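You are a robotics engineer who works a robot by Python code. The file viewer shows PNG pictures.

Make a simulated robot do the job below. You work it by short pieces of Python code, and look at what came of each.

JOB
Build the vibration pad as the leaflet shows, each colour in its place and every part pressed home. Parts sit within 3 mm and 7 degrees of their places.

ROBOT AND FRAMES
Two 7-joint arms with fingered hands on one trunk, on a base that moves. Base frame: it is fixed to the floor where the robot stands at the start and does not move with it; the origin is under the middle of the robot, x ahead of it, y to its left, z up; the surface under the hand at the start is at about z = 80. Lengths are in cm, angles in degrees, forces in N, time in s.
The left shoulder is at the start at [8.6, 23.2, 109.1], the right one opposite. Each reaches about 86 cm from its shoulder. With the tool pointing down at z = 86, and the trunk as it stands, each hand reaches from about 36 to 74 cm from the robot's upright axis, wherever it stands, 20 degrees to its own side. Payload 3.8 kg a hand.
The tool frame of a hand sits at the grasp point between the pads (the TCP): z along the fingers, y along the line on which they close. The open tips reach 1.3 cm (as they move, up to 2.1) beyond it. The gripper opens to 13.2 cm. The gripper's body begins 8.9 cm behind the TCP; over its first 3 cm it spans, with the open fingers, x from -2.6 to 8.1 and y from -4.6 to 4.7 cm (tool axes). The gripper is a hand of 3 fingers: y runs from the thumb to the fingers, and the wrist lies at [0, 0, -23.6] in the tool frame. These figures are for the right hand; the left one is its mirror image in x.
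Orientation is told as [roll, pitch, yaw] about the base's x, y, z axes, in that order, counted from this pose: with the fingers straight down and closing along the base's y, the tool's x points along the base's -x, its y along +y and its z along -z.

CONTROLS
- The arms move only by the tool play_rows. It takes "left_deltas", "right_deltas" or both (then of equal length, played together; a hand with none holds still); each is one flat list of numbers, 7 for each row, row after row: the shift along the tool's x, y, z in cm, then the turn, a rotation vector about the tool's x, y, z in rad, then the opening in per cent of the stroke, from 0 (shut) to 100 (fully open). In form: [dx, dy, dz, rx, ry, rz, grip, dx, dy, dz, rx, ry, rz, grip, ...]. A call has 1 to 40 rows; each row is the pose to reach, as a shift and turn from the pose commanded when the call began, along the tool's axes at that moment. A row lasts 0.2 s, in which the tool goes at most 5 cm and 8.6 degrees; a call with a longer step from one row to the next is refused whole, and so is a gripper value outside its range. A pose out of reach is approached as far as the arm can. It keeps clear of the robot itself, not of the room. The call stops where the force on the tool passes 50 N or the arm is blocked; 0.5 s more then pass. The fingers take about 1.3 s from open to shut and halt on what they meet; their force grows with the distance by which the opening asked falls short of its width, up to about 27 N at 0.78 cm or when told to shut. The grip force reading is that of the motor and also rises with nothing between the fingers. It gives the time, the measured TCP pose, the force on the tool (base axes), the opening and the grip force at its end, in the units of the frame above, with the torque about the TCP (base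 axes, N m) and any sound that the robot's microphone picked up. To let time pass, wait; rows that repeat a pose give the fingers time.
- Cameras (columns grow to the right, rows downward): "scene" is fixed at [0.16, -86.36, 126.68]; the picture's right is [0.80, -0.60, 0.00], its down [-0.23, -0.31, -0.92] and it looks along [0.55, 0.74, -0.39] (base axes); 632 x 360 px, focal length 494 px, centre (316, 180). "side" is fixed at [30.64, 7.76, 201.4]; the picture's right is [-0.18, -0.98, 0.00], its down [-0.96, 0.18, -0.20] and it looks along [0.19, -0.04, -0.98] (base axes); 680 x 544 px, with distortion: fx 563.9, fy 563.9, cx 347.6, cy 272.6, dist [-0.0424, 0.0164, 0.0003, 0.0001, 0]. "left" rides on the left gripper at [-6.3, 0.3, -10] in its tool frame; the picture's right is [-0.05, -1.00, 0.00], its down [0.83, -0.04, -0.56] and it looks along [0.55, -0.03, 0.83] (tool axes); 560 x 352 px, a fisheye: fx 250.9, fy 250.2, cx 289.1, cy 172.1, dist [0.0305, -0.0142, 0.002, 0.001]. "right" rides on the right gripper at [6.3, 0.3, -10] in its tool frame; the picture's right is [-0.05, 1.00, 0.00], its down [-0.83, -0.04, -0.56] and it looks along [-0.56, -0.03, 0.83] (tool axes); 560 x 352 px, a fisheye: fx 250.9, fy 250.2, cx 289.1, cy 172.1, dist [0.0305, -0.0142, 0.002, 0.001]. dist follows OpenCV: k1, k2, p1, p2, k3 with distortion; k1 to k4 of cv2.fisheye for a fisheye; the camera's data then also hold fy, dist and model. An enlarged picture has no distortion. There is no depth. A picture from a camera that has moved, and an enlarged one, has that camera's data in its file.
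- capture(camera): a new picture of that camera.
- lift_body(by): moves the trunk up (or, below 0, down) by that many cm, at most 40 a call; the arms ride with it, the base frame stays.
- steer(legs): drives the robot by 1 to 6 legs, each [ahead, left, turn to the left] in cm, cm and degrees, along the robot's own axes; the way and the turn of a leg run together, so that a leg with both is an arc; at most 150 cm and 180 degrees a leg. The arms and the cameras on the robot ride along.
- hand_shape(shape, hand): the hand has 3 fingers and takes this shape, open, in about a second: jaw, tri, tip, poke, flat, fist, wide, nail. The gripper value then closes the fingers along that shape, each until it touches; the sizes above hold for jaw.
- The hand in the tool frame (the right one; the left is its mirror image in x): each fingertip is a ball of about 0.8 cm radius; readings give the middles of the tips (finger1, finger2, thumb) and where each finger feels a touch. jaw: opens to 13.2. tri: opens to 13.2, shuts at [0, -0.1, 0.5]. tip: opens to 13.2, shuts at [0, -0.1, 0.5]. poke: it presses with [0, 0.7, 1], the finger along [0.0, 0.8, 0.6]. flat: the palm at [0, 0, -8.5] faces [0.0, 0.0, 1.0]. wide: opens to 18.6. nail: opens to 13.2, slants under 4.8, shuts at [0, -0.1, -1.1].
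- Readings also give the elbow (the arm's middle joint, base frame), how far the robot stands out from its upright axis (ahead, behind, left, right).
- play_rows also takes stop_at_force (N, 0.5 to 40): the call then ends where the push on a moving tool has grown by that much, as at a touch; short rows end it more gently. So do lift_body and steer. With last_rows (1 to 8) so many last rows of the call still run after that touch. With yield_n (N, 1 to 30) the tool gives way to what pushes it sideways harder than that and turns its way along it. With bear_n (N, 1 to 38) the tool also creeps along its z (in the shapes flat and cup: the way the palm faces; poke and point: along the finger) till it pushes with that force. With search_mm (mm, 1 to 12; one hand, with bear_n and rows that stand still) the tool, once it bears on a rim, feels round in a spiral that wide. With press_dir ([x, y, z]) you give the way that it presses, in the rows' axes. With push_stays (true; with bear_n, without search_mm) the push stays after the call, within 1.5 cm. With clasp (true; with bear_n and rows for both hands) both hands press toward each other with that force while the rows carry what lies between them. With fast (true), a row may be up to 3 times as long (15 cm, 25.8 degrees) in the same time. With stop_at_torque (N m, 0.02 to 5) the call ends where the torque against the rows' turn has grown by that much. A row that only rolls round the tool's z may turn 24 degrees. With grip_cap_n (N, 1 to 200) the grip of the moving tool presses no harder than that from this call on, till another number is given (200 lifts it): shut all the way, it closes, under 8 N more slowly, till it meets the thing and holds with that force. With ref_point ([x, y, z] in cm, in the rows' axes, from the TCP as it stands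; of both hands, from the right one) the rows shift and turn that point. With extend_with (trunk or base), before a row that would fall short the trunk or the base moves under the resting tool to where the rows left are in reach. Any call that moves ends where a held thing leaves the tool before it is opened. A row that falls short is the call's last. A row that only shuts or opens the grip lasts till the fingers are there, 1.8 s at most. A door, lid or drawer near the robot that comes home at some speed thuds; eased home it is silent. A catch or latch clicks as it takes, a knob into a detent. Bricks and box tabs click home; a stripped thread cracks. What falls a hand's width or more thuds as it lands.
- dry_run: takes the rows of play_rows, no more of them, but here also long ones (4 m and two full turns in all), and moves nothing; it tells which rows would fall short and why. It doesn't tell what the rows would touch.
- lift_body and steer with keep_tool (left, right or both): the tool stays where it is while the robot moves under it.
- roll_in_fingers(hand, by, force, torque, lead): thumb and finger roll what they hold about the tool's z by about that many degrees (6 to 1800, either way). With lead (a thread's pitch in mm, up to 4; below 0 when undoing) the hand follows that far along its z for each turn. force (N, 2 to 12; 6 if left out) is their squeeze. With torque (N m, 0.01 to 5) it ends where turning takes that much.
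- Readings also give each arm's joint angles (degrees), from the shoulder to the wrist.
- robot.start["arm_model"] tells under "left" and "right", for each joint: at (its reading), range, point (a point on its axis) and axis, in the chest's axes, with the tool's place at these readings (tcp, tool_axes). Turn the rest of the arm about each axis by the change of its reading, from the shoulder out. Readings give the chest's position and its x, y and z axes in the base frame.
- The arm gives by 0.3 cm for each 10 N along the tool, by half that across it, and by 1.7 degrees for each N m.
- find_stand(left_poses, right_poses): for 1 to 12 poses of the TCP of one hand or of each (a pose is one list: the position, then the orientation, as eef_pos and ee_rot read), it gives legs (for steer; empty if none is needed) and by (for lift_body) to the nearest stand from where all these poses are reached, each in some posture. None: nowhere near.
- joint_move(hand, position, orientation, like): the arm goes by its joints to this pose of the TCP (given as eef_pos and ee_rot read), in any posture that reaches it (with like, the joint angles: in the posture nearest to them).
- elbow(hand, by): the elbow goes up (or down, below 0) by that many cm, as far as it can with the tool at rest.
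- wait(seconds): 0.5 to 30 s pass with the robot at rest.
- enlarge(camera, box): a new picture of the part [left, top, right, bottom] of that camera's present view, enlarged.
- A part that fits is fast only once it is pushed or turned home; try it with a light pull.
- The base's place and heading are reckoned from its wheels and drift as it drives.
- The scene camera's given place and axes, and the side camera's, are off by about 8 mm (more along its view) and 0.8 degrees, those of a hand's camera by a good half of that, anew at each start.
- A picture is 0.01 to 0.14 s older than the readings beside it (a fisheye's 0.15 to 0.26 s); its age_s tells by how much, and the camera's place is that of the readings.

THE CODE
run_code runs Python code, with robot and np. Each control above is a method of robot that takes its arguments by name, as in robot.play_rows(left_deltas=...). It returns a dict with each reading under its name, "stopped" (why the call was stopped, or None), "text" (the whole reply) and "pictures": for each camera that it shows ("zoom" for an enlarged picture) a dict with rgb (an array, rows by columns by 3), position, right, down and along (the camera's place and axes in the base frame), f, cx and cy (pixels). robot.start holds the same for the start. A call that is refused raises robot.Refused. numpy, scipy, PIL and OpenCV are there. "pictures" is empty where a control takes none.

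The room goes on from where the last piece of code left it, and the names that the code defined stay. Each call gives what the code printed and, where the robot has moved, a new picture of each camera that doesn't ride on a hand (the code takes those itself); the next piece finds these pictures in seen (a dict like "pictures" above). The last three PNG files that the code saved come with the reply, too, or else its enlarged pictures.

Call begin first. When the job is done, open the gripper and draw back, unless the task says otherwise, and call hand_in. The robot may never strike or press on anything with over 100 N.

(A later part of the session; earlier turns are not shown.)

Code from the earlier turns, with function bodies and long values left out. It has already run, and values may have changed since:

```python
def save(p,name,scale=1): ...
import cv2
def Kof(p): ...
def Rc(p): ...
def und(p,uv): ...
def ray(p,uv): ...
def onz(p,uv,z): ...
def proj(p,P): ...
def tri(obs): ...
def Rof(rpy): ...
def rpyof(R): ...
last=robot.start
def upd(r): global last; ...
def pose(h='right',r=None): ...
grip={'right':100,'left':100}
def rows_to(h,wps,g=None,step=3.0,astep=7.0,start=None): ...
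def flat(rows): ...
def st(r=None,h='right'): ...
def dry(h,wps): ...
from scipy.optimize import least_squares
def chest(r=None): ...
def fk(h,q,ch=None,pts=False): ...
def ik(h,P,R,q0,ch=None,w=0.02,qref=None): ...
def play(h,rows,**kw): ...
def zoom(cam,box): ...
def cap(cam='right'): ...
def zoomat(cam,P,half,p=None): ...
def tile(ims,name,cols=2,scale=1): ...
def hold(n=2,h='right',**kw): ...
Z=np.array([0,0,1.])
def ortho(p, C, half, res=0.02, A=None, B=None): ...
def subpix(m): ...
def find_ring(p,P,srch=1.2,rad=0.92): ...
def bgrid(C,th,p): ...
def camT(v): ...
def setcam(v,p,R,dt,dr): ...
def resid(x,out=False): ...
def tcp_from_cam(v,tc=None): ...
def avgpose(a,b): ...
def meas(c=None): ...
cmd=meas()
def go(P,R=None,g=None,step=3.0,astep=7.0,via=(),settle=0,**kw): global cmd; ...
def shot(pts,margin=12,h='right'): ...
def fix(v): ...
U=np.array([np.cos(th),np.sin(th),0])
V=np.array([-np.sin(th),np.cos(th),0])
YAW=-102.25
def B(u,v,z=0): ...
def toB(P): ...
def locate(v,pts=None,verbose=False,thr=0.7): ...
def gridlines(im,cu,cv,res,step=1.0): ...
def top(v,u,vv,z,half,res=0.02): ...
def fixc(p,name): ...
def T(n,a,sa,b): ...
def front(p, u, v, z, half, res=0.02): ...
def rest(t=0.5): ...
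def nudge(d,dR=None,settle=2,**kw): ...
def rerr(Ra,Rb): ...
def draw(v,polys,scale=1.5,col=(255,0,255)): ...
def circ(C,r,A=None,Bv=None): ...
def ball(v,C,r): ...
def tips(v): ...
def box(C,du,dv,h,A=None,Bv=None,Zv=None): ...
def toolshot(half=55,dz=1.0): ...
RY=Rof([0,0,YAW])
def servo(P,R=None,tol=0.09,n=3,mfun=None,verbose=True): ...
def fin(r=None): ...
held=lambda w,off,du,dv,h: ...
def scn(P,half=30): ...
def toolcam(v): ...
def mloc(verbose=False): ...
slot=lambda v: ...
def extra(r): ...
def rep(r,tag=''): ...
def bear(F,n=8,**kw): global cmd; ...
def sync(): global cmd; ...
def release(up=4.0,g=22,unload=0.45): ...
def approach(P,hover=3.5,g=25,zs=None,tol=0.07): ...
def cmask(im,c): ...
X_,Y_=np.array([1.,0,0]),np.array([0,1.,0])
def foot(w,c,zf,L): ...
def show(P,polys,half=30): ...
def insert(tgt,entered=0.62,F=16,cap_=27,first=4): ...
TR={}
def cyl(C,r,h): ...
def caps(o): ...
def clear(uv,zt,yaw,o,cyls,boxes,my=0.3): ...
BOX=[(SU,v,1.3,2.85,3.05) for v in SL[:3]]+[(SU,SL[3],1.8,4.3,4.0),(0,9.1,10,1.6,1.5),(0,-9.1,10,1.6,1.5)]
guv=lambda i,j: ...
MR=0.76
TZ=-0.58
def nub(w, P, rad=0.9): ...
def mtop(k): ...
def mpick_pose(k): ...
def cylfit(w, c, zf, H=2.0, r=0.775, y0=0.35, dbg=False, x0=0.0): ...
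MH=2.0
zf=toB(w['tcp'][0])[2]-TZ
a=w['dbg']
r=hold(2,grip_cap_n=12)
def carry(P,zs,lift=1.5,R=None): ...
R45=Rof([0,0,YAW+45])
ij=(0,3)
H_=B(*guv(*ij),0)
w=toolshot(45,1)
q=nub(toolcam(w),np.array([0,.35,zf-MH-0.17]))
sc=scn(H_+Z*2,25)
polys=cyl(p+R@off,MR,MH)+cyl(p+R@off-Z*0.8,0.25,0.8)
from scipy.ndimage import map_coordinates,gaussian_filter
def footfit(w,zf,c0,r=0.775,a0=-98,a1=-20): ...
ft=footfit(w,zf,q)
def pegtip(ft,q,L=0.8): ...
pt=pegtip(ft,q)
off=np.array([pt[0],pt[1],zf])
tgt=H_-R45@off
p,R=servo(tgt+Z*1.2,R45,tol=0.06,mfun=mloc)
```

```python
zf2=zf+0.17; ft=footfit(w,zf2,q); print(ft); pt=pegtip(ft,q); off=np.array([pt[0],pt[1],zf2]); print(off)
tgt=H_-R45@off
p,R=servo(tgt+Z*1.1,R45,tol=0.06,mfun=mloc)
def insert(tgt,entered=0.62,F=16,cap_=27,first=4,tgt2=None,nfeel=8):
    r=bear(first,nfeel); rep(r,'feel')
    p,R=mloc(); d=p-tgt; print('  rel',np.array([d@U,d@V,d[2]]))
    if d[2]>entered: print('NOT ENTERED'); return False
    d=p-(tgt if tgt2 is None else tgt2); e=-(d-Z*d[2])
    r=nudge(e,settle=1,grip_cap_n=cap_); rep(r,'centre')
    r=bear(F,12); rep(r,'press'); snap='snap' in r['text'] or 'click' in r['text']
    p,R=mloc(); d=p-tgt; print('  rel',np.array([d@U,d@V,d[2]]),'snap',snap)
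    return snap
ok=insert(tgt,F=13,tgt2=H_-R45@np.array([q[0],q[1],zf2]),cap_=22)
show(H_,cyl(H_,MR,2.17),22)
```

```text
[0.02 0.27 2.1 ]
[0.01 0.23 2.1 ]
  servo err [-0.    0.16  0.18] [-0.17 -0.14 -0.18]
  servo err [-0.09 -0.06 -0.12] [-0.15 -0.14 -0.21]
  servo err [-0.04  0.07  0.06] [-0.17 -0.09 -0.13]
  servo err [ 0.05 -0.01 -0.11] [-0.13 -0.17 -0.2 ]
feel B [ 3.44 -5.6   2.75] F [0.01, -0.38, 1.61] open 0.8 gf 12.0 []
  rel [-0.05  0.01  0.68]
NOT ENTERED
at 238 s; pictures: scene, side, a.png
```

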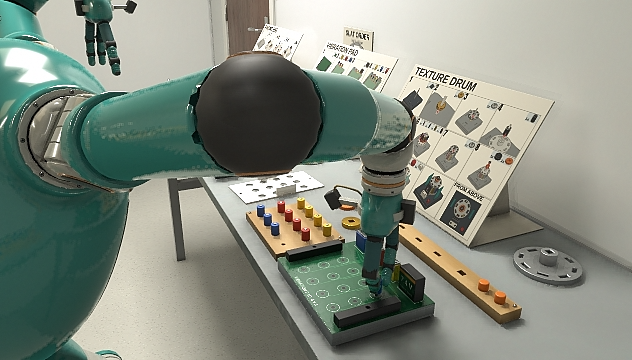

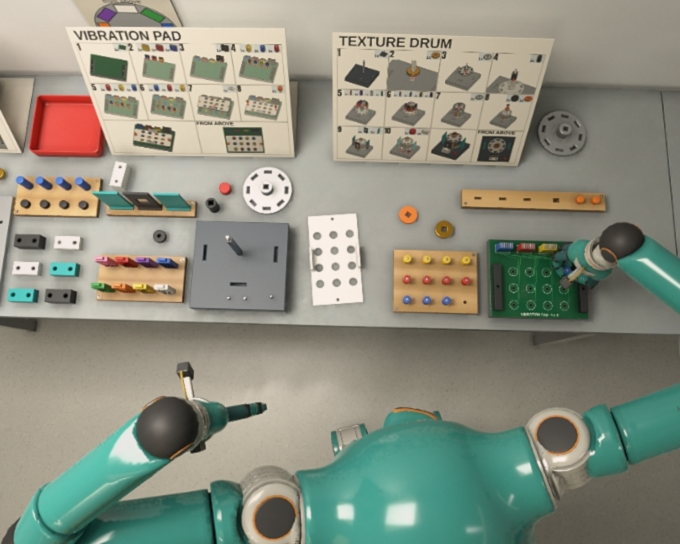

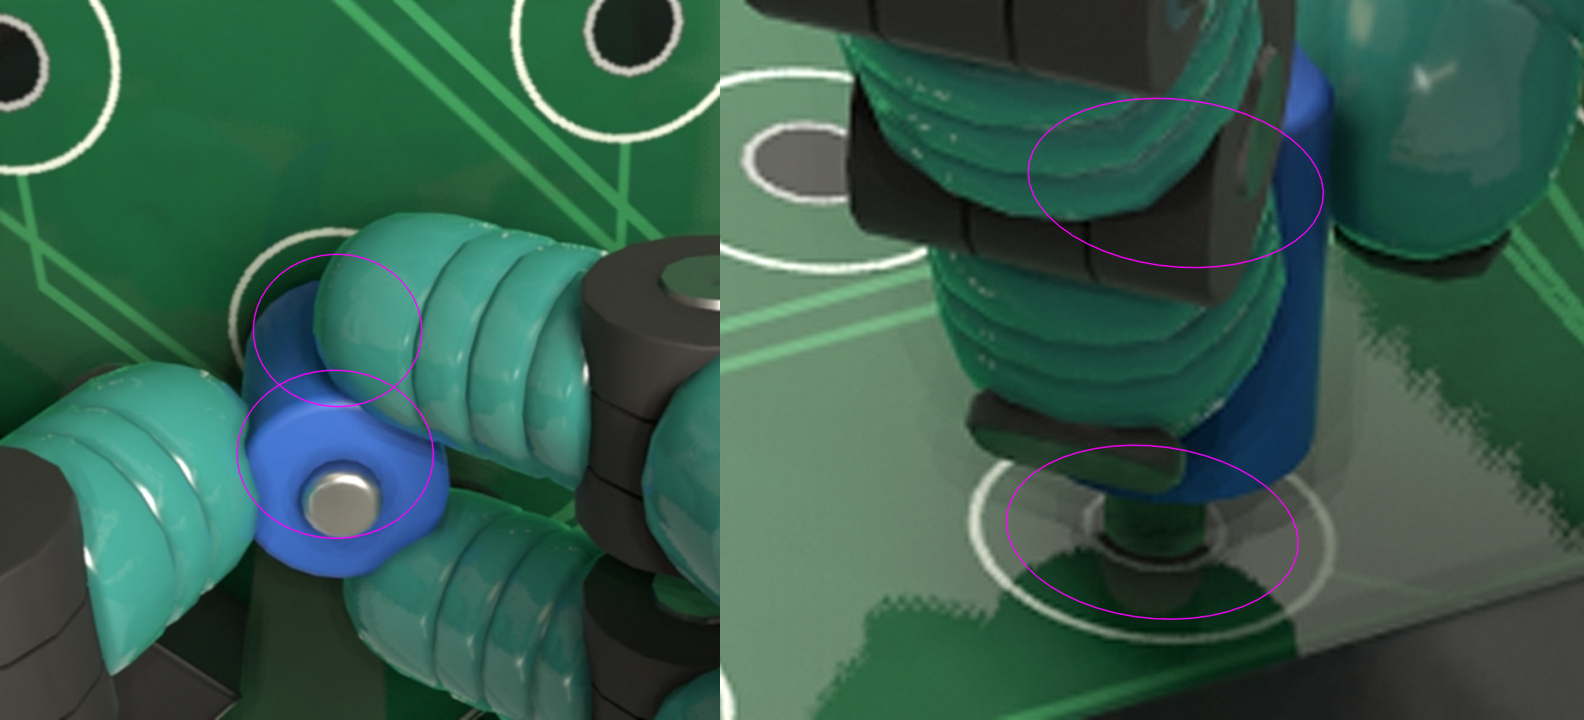

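```python
ok=insert(tgt,entered=0.8,F=13,tgt2=H_-R45@np.array([q[0],q[1],zf2]),cap_=22,nfeel=4)
show(H_,cyl(H_,MR,2.17),22)
```

```text
feel B [ 3.42 -5.61  2.67] F [-0.43, -0.3, 3.56] open 0.8 gf 12.0 []
  rel [-0.04  0.02  0.6 ]
centre B [ 3.41 -5.62  2.67] F [0.6, 0.0, 0.8] open 0.8 gf 21.9 []
press B [ 3.29 -5.64  1.97] F [-0.09, 0.97, 9.32] open 0.86 gf 22.1 ['heard: snap']
  rel [-0.12 -0.12 -0.17] snap True
at 242 s; pictures: scene, side, a.png
```

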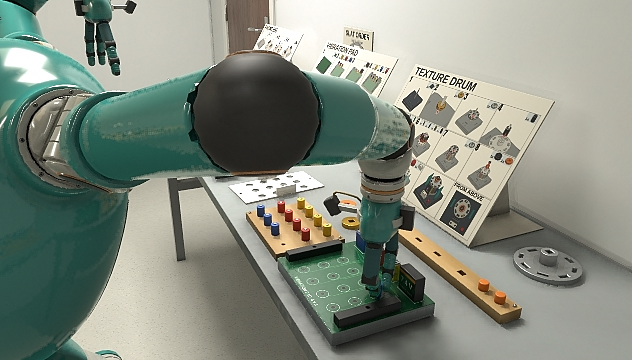

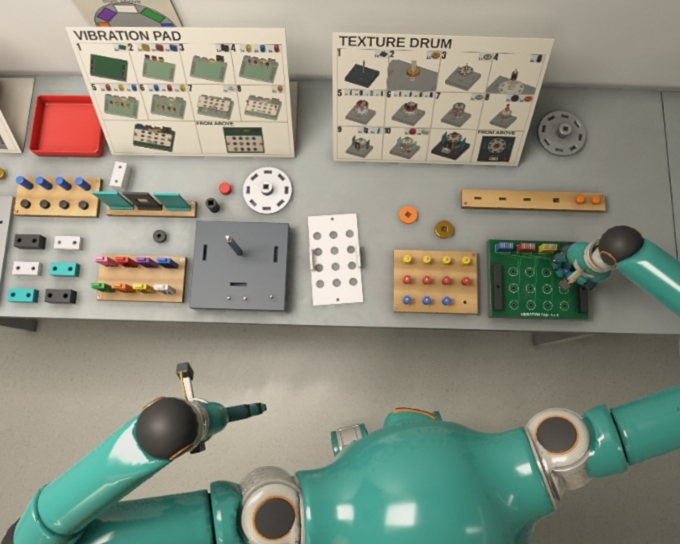

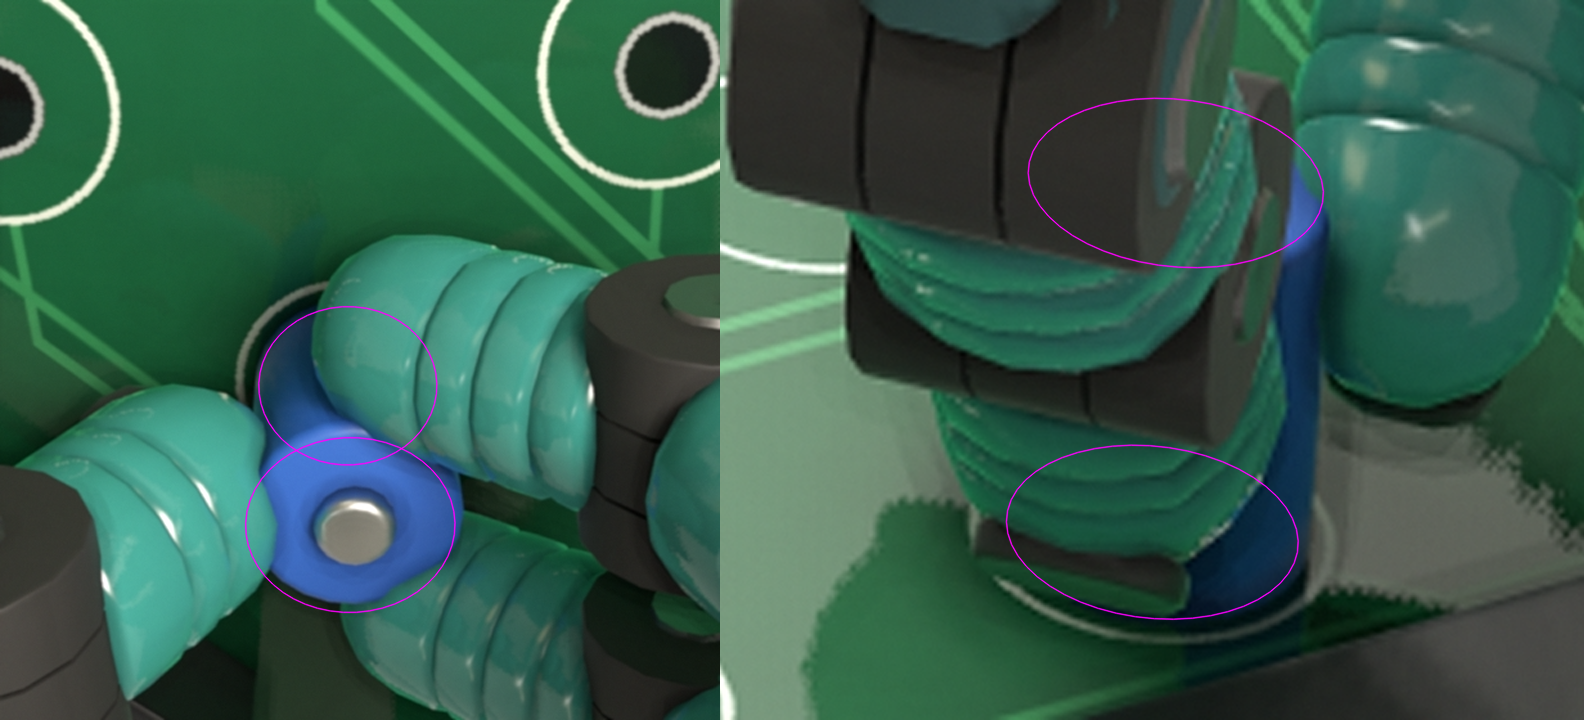

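```python
release(unload=0.65,g=11,up=4.5)
sc=scn(H_+Z,22); save(draw(sc,cyl(H_,MR,2.0),1.5),'c.png')
TZ=-0.7; MH=2.0; NZ=0.15; MY=0.36
for k in TR: TR[k]=TR[k]+[0.07,0.0]
def mpick(k):
    global zf
    P=B(*TR[k],TZ+MH-0.05)-RY@[0,MY,0]
    c=toB(cmd[0]); b=toB(P); zs=6.0
    go(P+Z*2.2,RY,g=12,via=[(B(c[0],c[1],max(zs,c[2])),None),(B(b[0],b[1],zs),RY)],settle=2); rest()
    def m():
        w=toolshot(45,2.0); q=nub(fix(w),B(*TR[k],TZ+MH+NZ),1.0); m.w=w
        if q is None: save(w,'a.png'); raise RuntimeError('no nub')
        p,R=w['tcp']; d=q-B(*TR[k],TZ+MH+NZ); m.d=d
        return p-d,R
    servo(P+Z*2.2,tol=0.15,n=2,mfun=m,verbose=False)
    r=nudge(-Z*2.2,step=0.6,stop_at_force=4)
    if r['stopped']: rep(r,'STOP'); raise RuntimeError('touched')
    rest(); p,R=servo(P,tol=0.08,mfun=m,verbose=False); print('  at pick err',toB(p)-toB(P),'seen offset',m.d@U,m.d@V)
    zf=toB(p)[2]-TZ
    grip['right']=0; r=hold(2,grip_cap_n=12); rep(r,'grip'); print('  ',r.get('right_touch'))
    if len(r.get('right_touch') or [])<3 or not 0.5<r['right_opening']<1.2: save(toolshot(45,1),'a.png'); raise RuntimeError('odd grip')
def malign(ij,R=None,z0=0):
    global tgt,tgt2,H_
    R=RY if R is None else R; H_=B(*guv(*ij),0)
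    carry(H_-R@[0,0.33,0]+Z*(zf+2.0),6.5,R=R)
    w=toolshot(45,1); q=nub(toolcam(w),np.array([0,.35,zf-MH-NZ]))
    if q is None: save(w,'a.png'); raise RuntimeError('no nub')
    ft=footfit(w,zf,q); pt=pegtip(ft,q); print('  top',q,'foot',ft,'tip',pt); save(w['fdbg'],'b.png',1.5)
    if np.abs(ft[:2]-q[:2]).max()>0.24: raise RuntimeError('tilted')
    tgt=H_-R@np.array([pt[0],pt[1],zf]); tgt2=H_-R@np.array([q[0],q[1],zf])
    r=go(tgt+Z*1.35,R,step=1,settle=2,stop_at_force=4); rest()
    if r['stopped']: rep(r,'STOP'); raise RuntimeError('touched')
    p,Rm=servo(tgt+Z*1.2,R,tol=0.07,mfun=mloc,verbose=False); print('  hover err',toB(p)-toB(tgt+Z*1.2))
    return p,Rm,ft,pt
mpick(('Y',3))
p,Rm,ft,pt=malign((0,2))
show(H_,cyl(p+Rm@ft,MR,MH)+[circ(p+Rm@pt,0.25)],22)
```

```text
unload B [ 3.22 -5.75  1.95] F [0.9, 0.0, -1.4] open 0.85 gf 21.8 []
up B [ 3.29 -5.73  6.6 ] F [-0.1, -0.7, 1.3] open 1.6 gf 0.0 []
  at pick err [-0.02 -0.05 -0.02] seen offset -0.08489225026228231 0.021088454424032985
grip B [ 5.16 15.76  1.26] F [0.6, 0.18, 0.32] open 0.79 gf 12.0 []
   [[0.72, 0.64, 0.55], [-0.66, 0.81, 0.53], [-0.01, -0.52, 0.22]]
lift B [ 5.28 15.59  2.52] F [-0.1, 0.4, -0.6] open 0.79 gf 12.0 []
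carry B [ 3.36 -1.81  4.  ] F [-0.14, 0.45, -0.41] open 0.78 gf 11.7 []
  top [-0.09  0.35 -0.22] foot [0.03 0.3  1.93] tip [0.07 0.29 2.73]
  hover err [0.01 0.02 0.05]
at 263 s; pictures: scene, side, c.png, b.png, a.png
```

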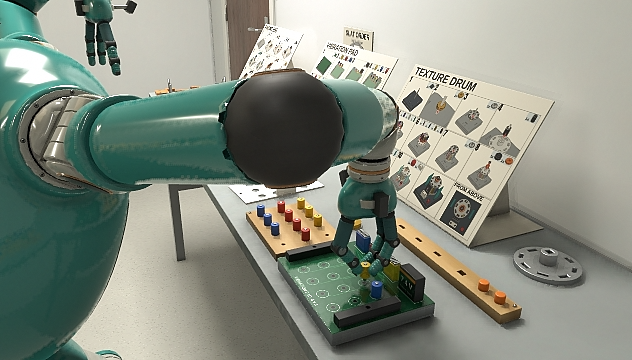

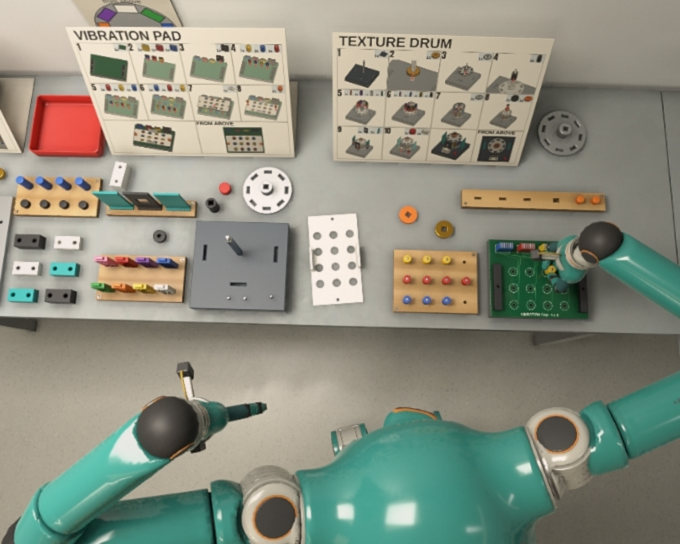

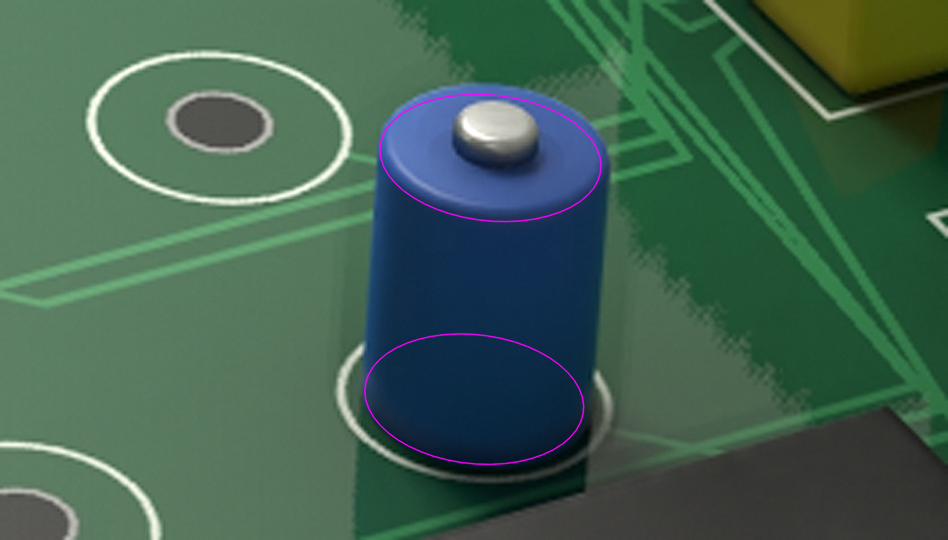

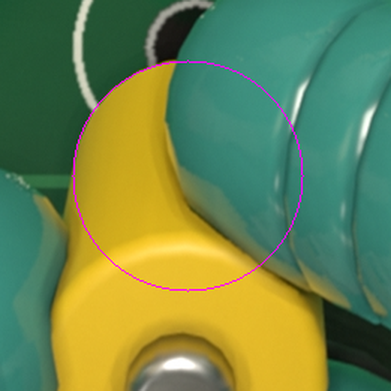

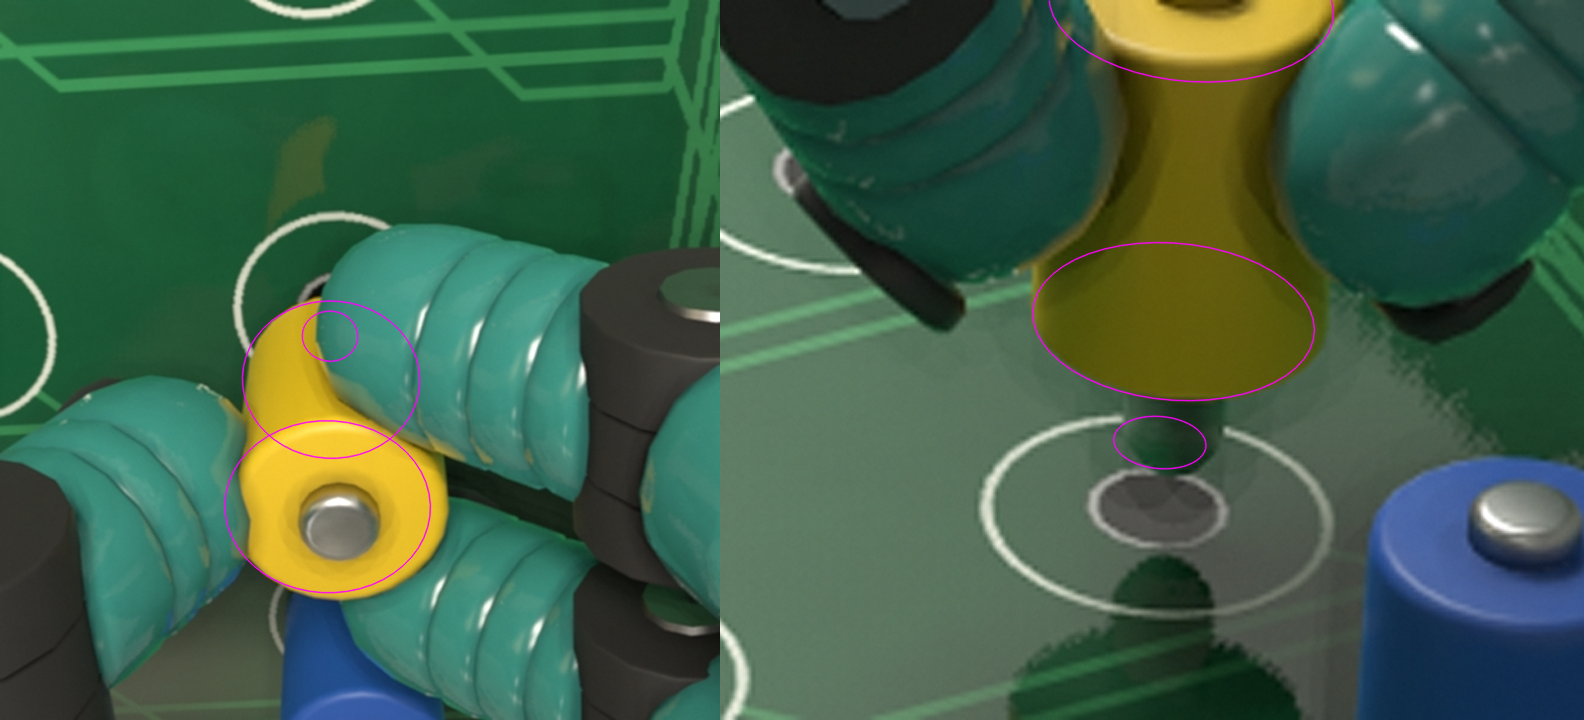

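```python
MR=0.8; MH=2.1; NZ=0.13; TZ=-0.72
footfit.__defaults__=(0.795,-98,-20)
w=toolshot(45,1); q=nub(toolcam(w),np.array([0,.35,zf-MH-NZ])); ft=footfit(w,zf,q); pt=pegtip(ft,q); print(q,ft,pt)
tgt=H_-RY@np.array([pt[0],pt[1],zf]); tgt2=H_-RY@np.array([q[0],q[1],zf])
servo(tgt+Z*1.2,RY,tol=0.06,mfun=mloc)
def minsert(): 
    ok=insert(tgt,entered=0.78,F=13,tgt2=(tgt+2*tgt2)/3,cap_=22,nfeel=10); return ok
ok=minsert()
show(H_,cyl(H_,MR,MH),22)
```

```text
[-0.02  0.32 -0.3 ] [0.02 0.32 1.93] [0.04 0.32 2.73]
  servo err [-0.04  0.02 -0.05] [ 0.18 -0.08 -0.13]
feel B [ 3.37 -1.98  2.6 ] F [-0.15, 0.72, 1.86] open 0.77 gf 11.9 []
  rel [ 0.01 -0.01  0.62]
centre B [ 3.37 -1.99  2.55] F [0.8, -0.2, 2.9] open 0.78 gf 22.2 []
press B [ 3.27 -1.75  1.76] F [-1.93, 0.28, 9.64] open 0.81 gf 21.7 ['heard: snap']
  rel [ 0.01  0.03 -0.19] snap True
at 269 s; pictures: scene, side, a.png
```

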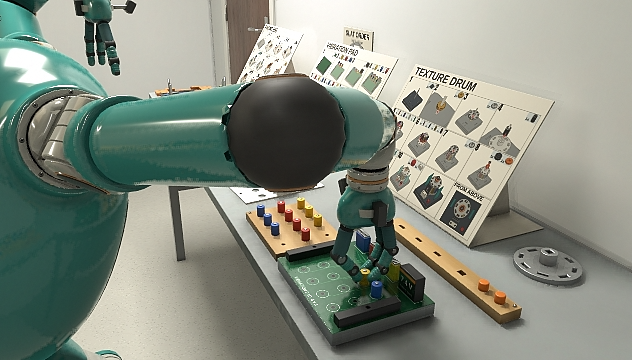

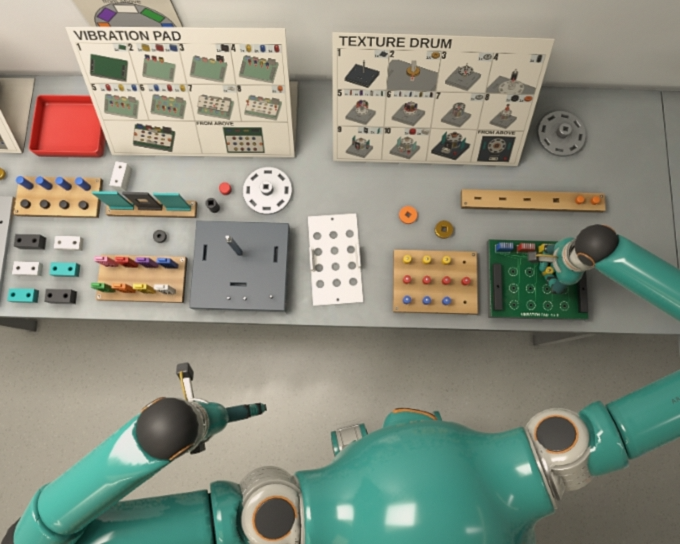

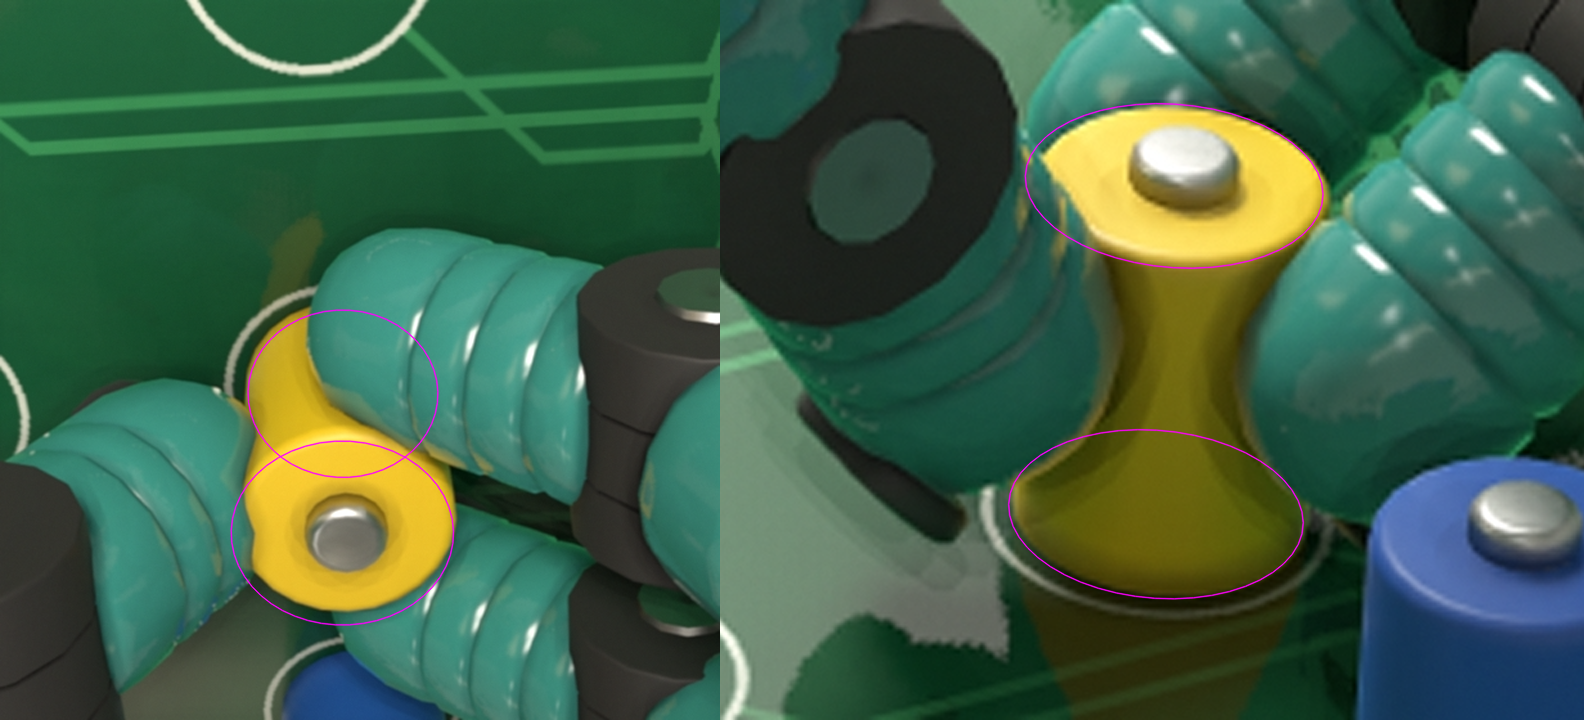

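```python
def mrelease(): release(unload=0.6,g=11,up=4.3)
logs=[]
def domotor(k,ij,R=None):
    print('=====',k,ij)
    mpick(k); malign(ij,R)
    ok=minsert()
    if not ok: show(H_,cyl(H_,MR,MH),22); raise RuntimeError('no snap')
    mrelease()
    sc=scn(H_+Z,26); logs.append(draw(sc,cyl(H_,MR,MH),1))
mrelease()
domotor(('B',2),(0,1))
domotor(('R',3),(0,0))
tile(logs[-2:],'a.png')
```

```text
unload B [ 3.31 -1.78  1.81] F [-1.5, -0.9, 0.4] open 0.84 gf 22.6 []
up B [ 3.36 -1.97  6.2 ] F [-0.2, 0.8, -0.3] open 1.47 gf 0.1 []
===== ('B', 2) (0, 1)
  at pick err [ 0.01 -0.06 -0.09] seen offset -0.0437383553426335 -0.022407900373596176
grip B [-3.55 19.86  1.33] F [0.11, -0.01, 0.16] open 0.74 gf 12.1 []
   [[0.59, 0.7, 0.55], [-0.69, 0.84, 0.52], [-0.04, -0.38, 0.43]]
lift B [-3.6  19.84  2.94] F [0.2, 0.2, 0.4] open 0.78 gf 12.2 []
carry B [3.37 1.88 3.88] F [0.47, -0.34, -0.86] open 0.72 gf 11.6 []
  top [ 0.    0.36 -0.27] foot [0.05 0.3  1.96] tip [0.07 0.28 2.76]
  hover err [0.06 0.01 0.03]
feel B [3.29 1.7  2.77] F [-0.26, 0.07, 2.14] open 0.74 gf 11.7 []
  rel [0.03 0.06 0.7 ]
centre B [3.24 1.74 2.73] F [1.8, -0.3, 2.1] open 0.77 gf 22.2 []
press B [3.17 1.76 1.88] F [-0.01, -0.72, 9.04] open 0.77 gf 22.0 ['heard: snap']
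  rel [-0.07  0.08 -0.07] snap True
unload B [3.37 1.71 1.96] F [-1.0, 0.9, 0.3] open 0.77 gf 22.0 []
up B [3.31 1.76 6.44] F [-0.3, -0.6, -0.1] open 1.48 gf 0.1 []
===== ('R', 3) (0, 0)
  at pick err [-0.05  0.   -0.01] seen offset -0.029745873613953696 -0.10246344116464887
grip B [ 0.72 15.56  1.34] F [-0.11, 0.11, 0.12] open 0.86 gf 11.8 []
   [[0.58, 0.83, 0.53], [-0.72, 0.87, 0.53], [-0.04, -0.56, 0.32]]
lift B [ 0.81 15.55  2.68] F [0.3, 0.0, -0.5] open 0.78 gf 11.9 []
carry B [3.14 5.54 3.97] F [-0.08, 0.1, -0.15] open 0.76 gf 11.7 []
  top [-0.04  0.32 -0.19] foot [-0.02  0.26  2.04] tip [-0.02  0.24  2.84]
  hover err [ 0.01 -0.02  0.03]
feel B [3.43 5.33 2.64] F [0.22, 0.12, 1.66] open 0.79 gf 11.8 []
  rel [-0.    0.01  0.6 ]
centre B [3.41 5.33 2.61] F [0.6, -0.4, 1.9] open 0.72 gf 22.2 []
press B [3.17 5.31 1.96] F [-1.23, -1.2, 9.32] open 0.81 gf 22.0 ['heard: snap']
  rel [-0.04  0.03 -0.2 ] snap True
unload B [3.35 5.26 1.84] F [0.3, 1.2, 0.7] open 0.8 gf 22.1 []
up B [3.24 5.22 6.33] F [0.5, -0.4, -0.1] open 1.4 gf 0.1 []
at 321 s; pictures: scene, side, b.png, a.png
```

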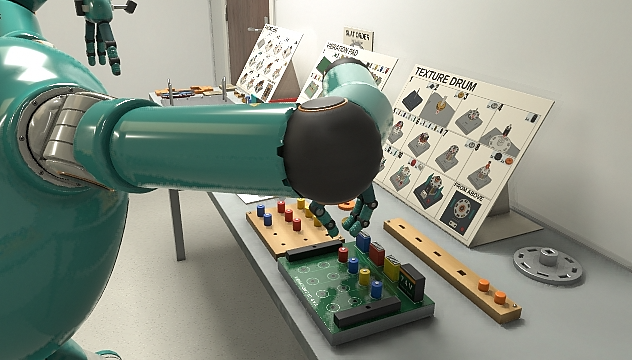

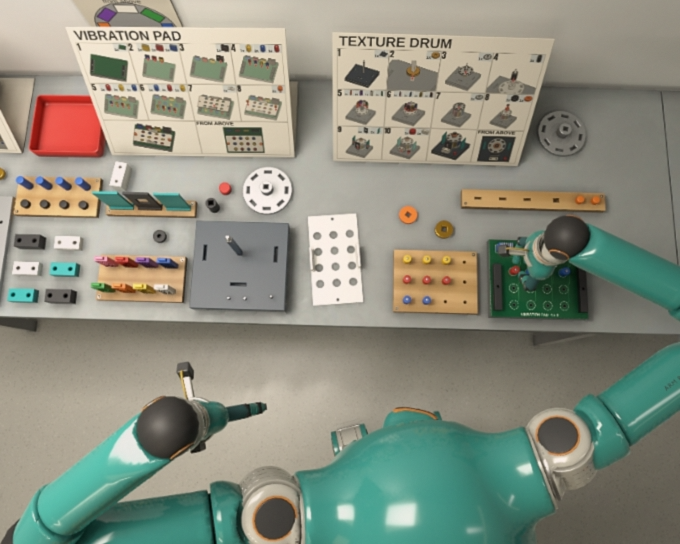

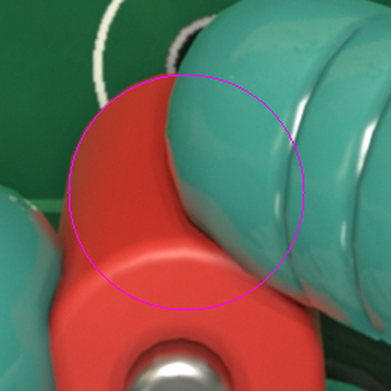

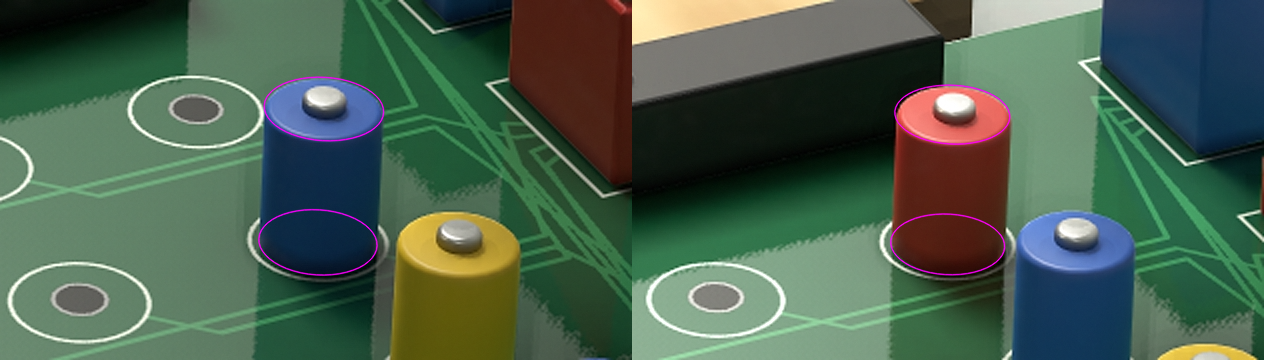

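```python
pl=[(*guv(0,j),2.1,0.78) for j in range(4)]
for o,my,zt in [(0.8,0.33,1.85),(1.45,0.33,1.9),(1.45,0.45,1.9),(1.3,0.4,1.9)]: print(o,my,round(clear(guv(1,2),zt,YAW,o,pl,BOX,my),2))
def mrelease():
    r=nudge(Z*0.6,settle=1); rep(r,'unload')
    grip['right']=10.5; r=nudge(-U*0.1,settle=2); print('  touch after opening',r.get('right_touch'))
    r=nudge(Z*4.3,step=1.0,settle=1); rep(r,'up'); sync()
domotor(('Y',2),(1,3))
tile(logs[-1:],'a.png',1,1.5)
```

```text
0.8 0.33 0.23
1.45 0.33 0.11
1.45 0.45 0.17
1.3 0.4 0.18
===== ('Y', 2) (1, 3)
  at pick err [-0.05  0.04  0.03] seen offset 0.007735248583674322 0.11095018990494211
grip B [ 5.23 20.1   1.35] F [0.07, 0.04, 0.02] open 0.71 gf 11.9 []
   [[0.61, 0.6, 0.52], [-0.7, 0.8, 0.52], [-0.04, -0.52, 0.38]]
lift B [ 5.16 19.95  2.95] F [0.4, -0.3, -0.1] open 0.7 gf 11.9 []
carry B [-0.27 -5.17  3.96] F [0.25, 0.27, -0.37] open 0.72 gf 11.9 []
  top [-0.07  0.37 -0.15] foot [-0.03  0.29  2.08] tip [-0.01  0.27  2.88]
  hover err [ 0.03 -0.07  0.02]
feel B [-0.2  -5.32  2.78] F [-0.16, 0.56, 2.12] open 0.58 gf 12.3 []
  rel [-0.02  0.    0.72]
centre B [-0.23 -5.46  2.7 ] F [-0.6, 0.2, 2.4] open 0.51 gf 21.9 []
press B [-0.22 -5.24  2.09] F [-1.38, 0.25, 9.02] open 0.51 gf 21.7 ['heard: snap']
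  rel [-0.03  0.08 -0.06] snap True
unload B [-0.48 -5.35  2.1 ] F [-0.8, 0.4, 0.5] open 0.52 gf 21.8 []
  touch after opening None
up B [-0.27 -5.39  6.45] F [-0.3, 0.5, 0.6] open 1.41 gf 0.1 []
at 347 s; pictures: scene, side, b.png, a.png
```

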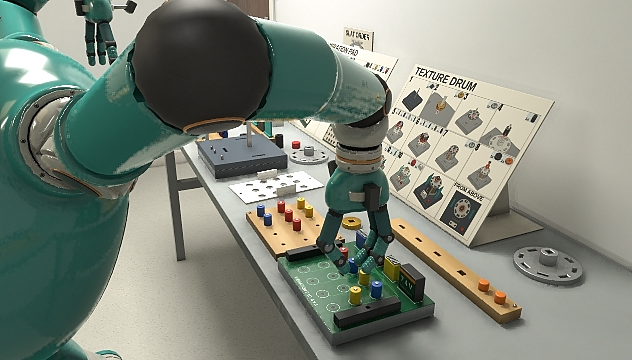

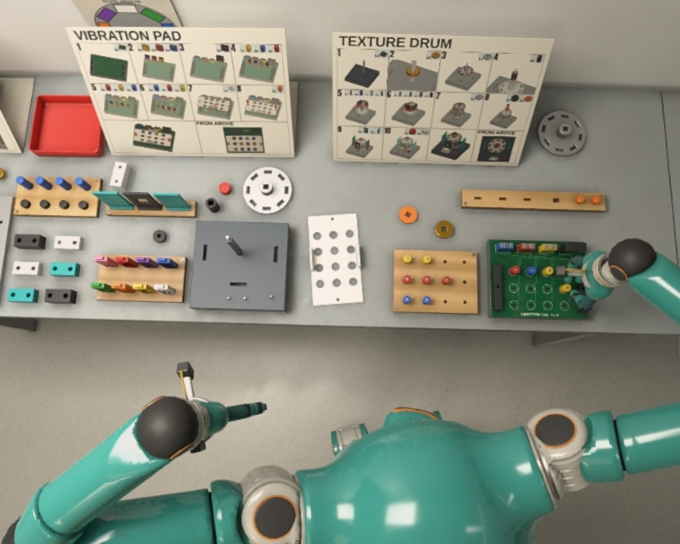

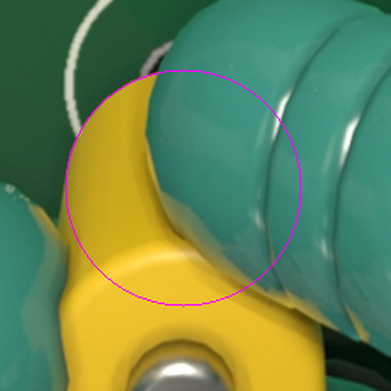

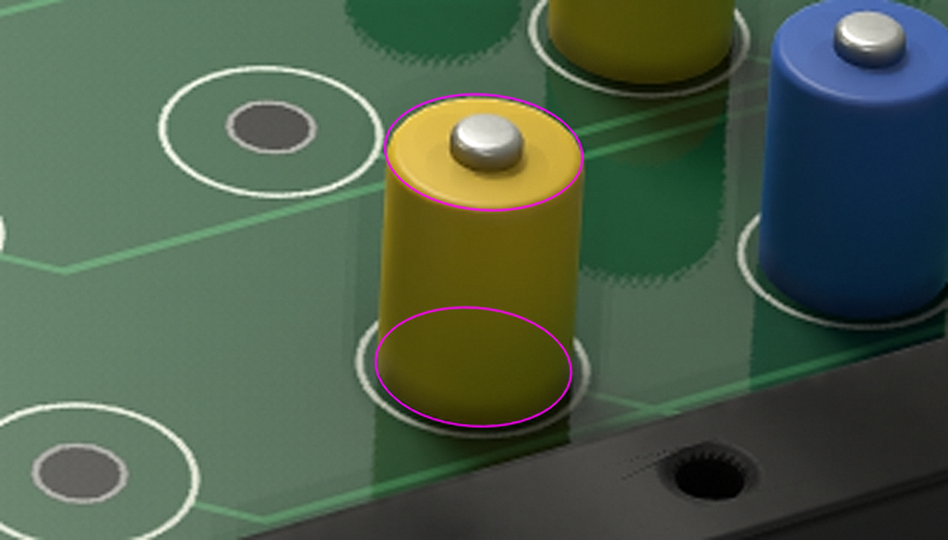

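```python
print(last['right_joint angles'],last['right_elbow'])
def mpick(k):
    global zf
    P=B(*TR[k],TZ+MH-0.13)-RY@[0,MY,0]
    c=toB(cmd[0]); b=toB(P); zs=6.0
    go(P+Z*2.3,RY,g=12,via=[(B(c[0],c[1],max(zs,c[2])),None),(B(b[0],b[1],zs),RY)],settle=2); rest()
    def m():
        w=toolshot(45,2.0); q=nub(fix(w),B(*TR[k],TZ+MH+NZ),1.0); m.w=w
        if q is None: save(w,'a.png'); raise RuntimeError('no nub')
        p,R=w['tcp']; d=q-B(*TR[k],TZ+MH+NZ); m.d=d
        return p-d,R
    servo(P+Z*2.3,tol=0.15,n=2,mfun=m,verbose=False)
    r=nudge(-Z*2.3,step=0.6,stop_at_force=4)
    if r['stopped']: rep(r,'STOP'); raise RuntimeError('touched')
    rest(); p,R=servo(P,tol=0.08,mfun=m,verbose=False); print('  at pick err',toB(p)-toB(P),'seen offset',round(m.d@U,2),round(m.d@V,2),last['right_joint angles'])
    zf=toB(p)[2]-TZ
    grip['right']=0; r=hold(2,grip_cap_n=12); rep(r,'grip'); print('  ',r.get('right_touch'))
    if len(r.get('right_touch') or [])<3 or not 0.5<r['right_opening']<1.2: save(toolshot(45,1),'a.png'); raise RuntimeError('odd grip')
domotor(('R',2),(1,2)); print(last['right_joint angles'])
domotor(('Y',1),(1,1))
domotor(('B',1),(1,0))
tile(logs[-3:],'a.png',2)
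```

```text
[70.2, 122.2, -49.6, 127.8, 109.4, -72.1, 42.8] [15.78, -53.32, 120.52]
===== ('R', 2) (1, 2)
  at pick err [ 0.04  0.03 -0.02] seen offset 0.05 -0.05 [87.9, 64.8, -53.1, 124.1, 86.4, -97.8, 89.7]
grip B [ 0.92 19.96  1.26] F [0.34, -0.11, 0.33] open 0.69 gf 8.5 []
   [[0.53, 0.72, 0.48], [-0.68, 0.75, 0.51], [-0.04, -0.51, 0.37]]
lift B [ 0.77 19.91  2.81] F [0.0, 0.6, 0.5] open 0.68 gf 11.7 []
carry B [ 0.05 -1.84  3.9 ] F [0.36, 0.27, -0.24] open 0.65 gf 12.0 []
  top [-0.04  0.41 -0.28] foot [0.03 0.32 1.95] tip [0.06 0.28 2.75]
  hover err [-0.04 -0.04  0.1 ]
feel B [-0.19 -1.85  2.63] F [0.53, 0.58, 1.73] open 0.66 gf 11.4 []
  rel [-0.05  0.    0.7 ]
centre B [-0.24 -1.85  2.61] F [2.2, 1.4, 1.7] open 0.66 gf 22.2 []
press B [-0.38 -1.84  1.85] F [1.52, 1.43, 8.78] open 0.76 gf 22.5 ['heard: snap']
  rel [-0.09  0.06 -0.06] snap True
unload B [-0.36 -1.66  1.8 ] F [2.9, 1.1, 2.2] open 0.72 gf 22.8 []
  touch after opening [[0.6, 0.9, 0.53], [-0.7, 1.03, 0.55], None]
up B [-0.45 -1.75  6.41] F [-0.2, 0.3, 0.7] open 1.36 gf 0.0 []
[66.0, 116.3, -41.0, 129.9, 107.1, -75.3, 51.5]
===== ('Y', 1) (1, 1)
  at pick err [-0.06  0.02  0.04] seen offset -0.11 0.08 [94.4, 57.8, -58.9, 111.4, 85.4, -96.4, 85.5]
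grip B [ 5.11 24.23  1.21] F [0.32, -0.05, 0.25] open 0.66 gf 12.1 []
   [[0.68, 0.9, 0.52], [-0.75, 0.8, 0.44], [0.0, -0.39, 0.45]]
lift B [ 5.1  24.22  2.79] F [-0.1, -0.3, 1.1] open 0.61 gf 12.1 []
carry B [-0.25  1.44  4.07] F [0.29, 0.05, -0.57] open 0.61 gf 11.6 []
  top [-0.07  0.44 -0.22] foot [-0.04  0.39  2.01] tip [-0.03  0.38  2.81]
  hover err [-0.07 -0.04 -0.07]
feel B [-0.46  1.82  2.58] F [0.21, 0.28, 1.81] open 0.64 gf 12.3 []
  rel [-0.05  0.03  0.56]
centre B [-0.44  1.81  2.56] F [0.8, -0.8, 3.1] open 0.59 gf 21.6 []
press B [-0.41  1.75  1.87] F [-1.29, -1.1, 9.31] open 0.62 gf 22.5 ['heard: snap']
  rel [-0.06 -0.01 -0.2 ] snap True
unload B [-0.39  1.86  1.89] F [-2.3, 0.9, 0.1] open 0.6 gf 21.7 []
  touch after opening [[0.55, 0.99, 0.58], [-0.59, 1.01, 0.41], None]
up B [-0.59  1.77  6.44] F [0.4, -0.5, 0.7] open 1.45 gf 0.2 []
===== ('B', 1) (1, 0)
  at pick err [-0.01  0.05  0.04] seen offset -0.16 0.07 [93.8, 57.8, -58.2, 128.8, 86.7, -97.9, 103.0]
grip B [-3.67 24.22  1.32] F [-0.01, -0.08, -0.02] open 0.85 gf 11.6 []
   [[0.55, 0.71, 0.35], [-0.77, 0.83, 0.49], [-0.02, -0.39, 0.27]]
lift B [-3.68 24.39  2.85] F [0.2, -0.3, 0.1] open 0.85 gf 12.2 []
carry B [-0.18  5.33  3.92] F [0.11, 0.22, 0.2] open 0.79 gf 11.9 []
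  top [-0.09  0.39 -0.22] foot [-0.06  0.33  2.01] tip [-0.05  0.31  2.81]
  hover err [ 0.02  0.   -0.03]
feel B [-0.29  5.38  2.62] F [0.01, -0.1, 1.86] open 0.78 gf 11.9 []
  rel [-0.04  0.04  0.56]
centre B [-0.3   5.37  2.6 ] F [-0.7, 0.1, 2.0] open 0.73 gf 22.0 []
press B [-0.38  5.45  1.78] F [-1.06, -0.88, 8.82] open 0.74 gf 22.0 ['heard: snap']
  rel [-0.08  0.05 -0.17] snap True
unload B [-0.38  5.49  1.97] F [-0.7, -2.0, 1.6] open 0.73 gf 22.1 []
  touch after opening [None, [-0.58, 0.97, 0.43], None]
up B [-0.36  5.43  6.13] F [0.3, 0.6, 1.3] open 1.44 gf 0.0 []
at 424 s; pictures: scene, side, b.png, a.png
```

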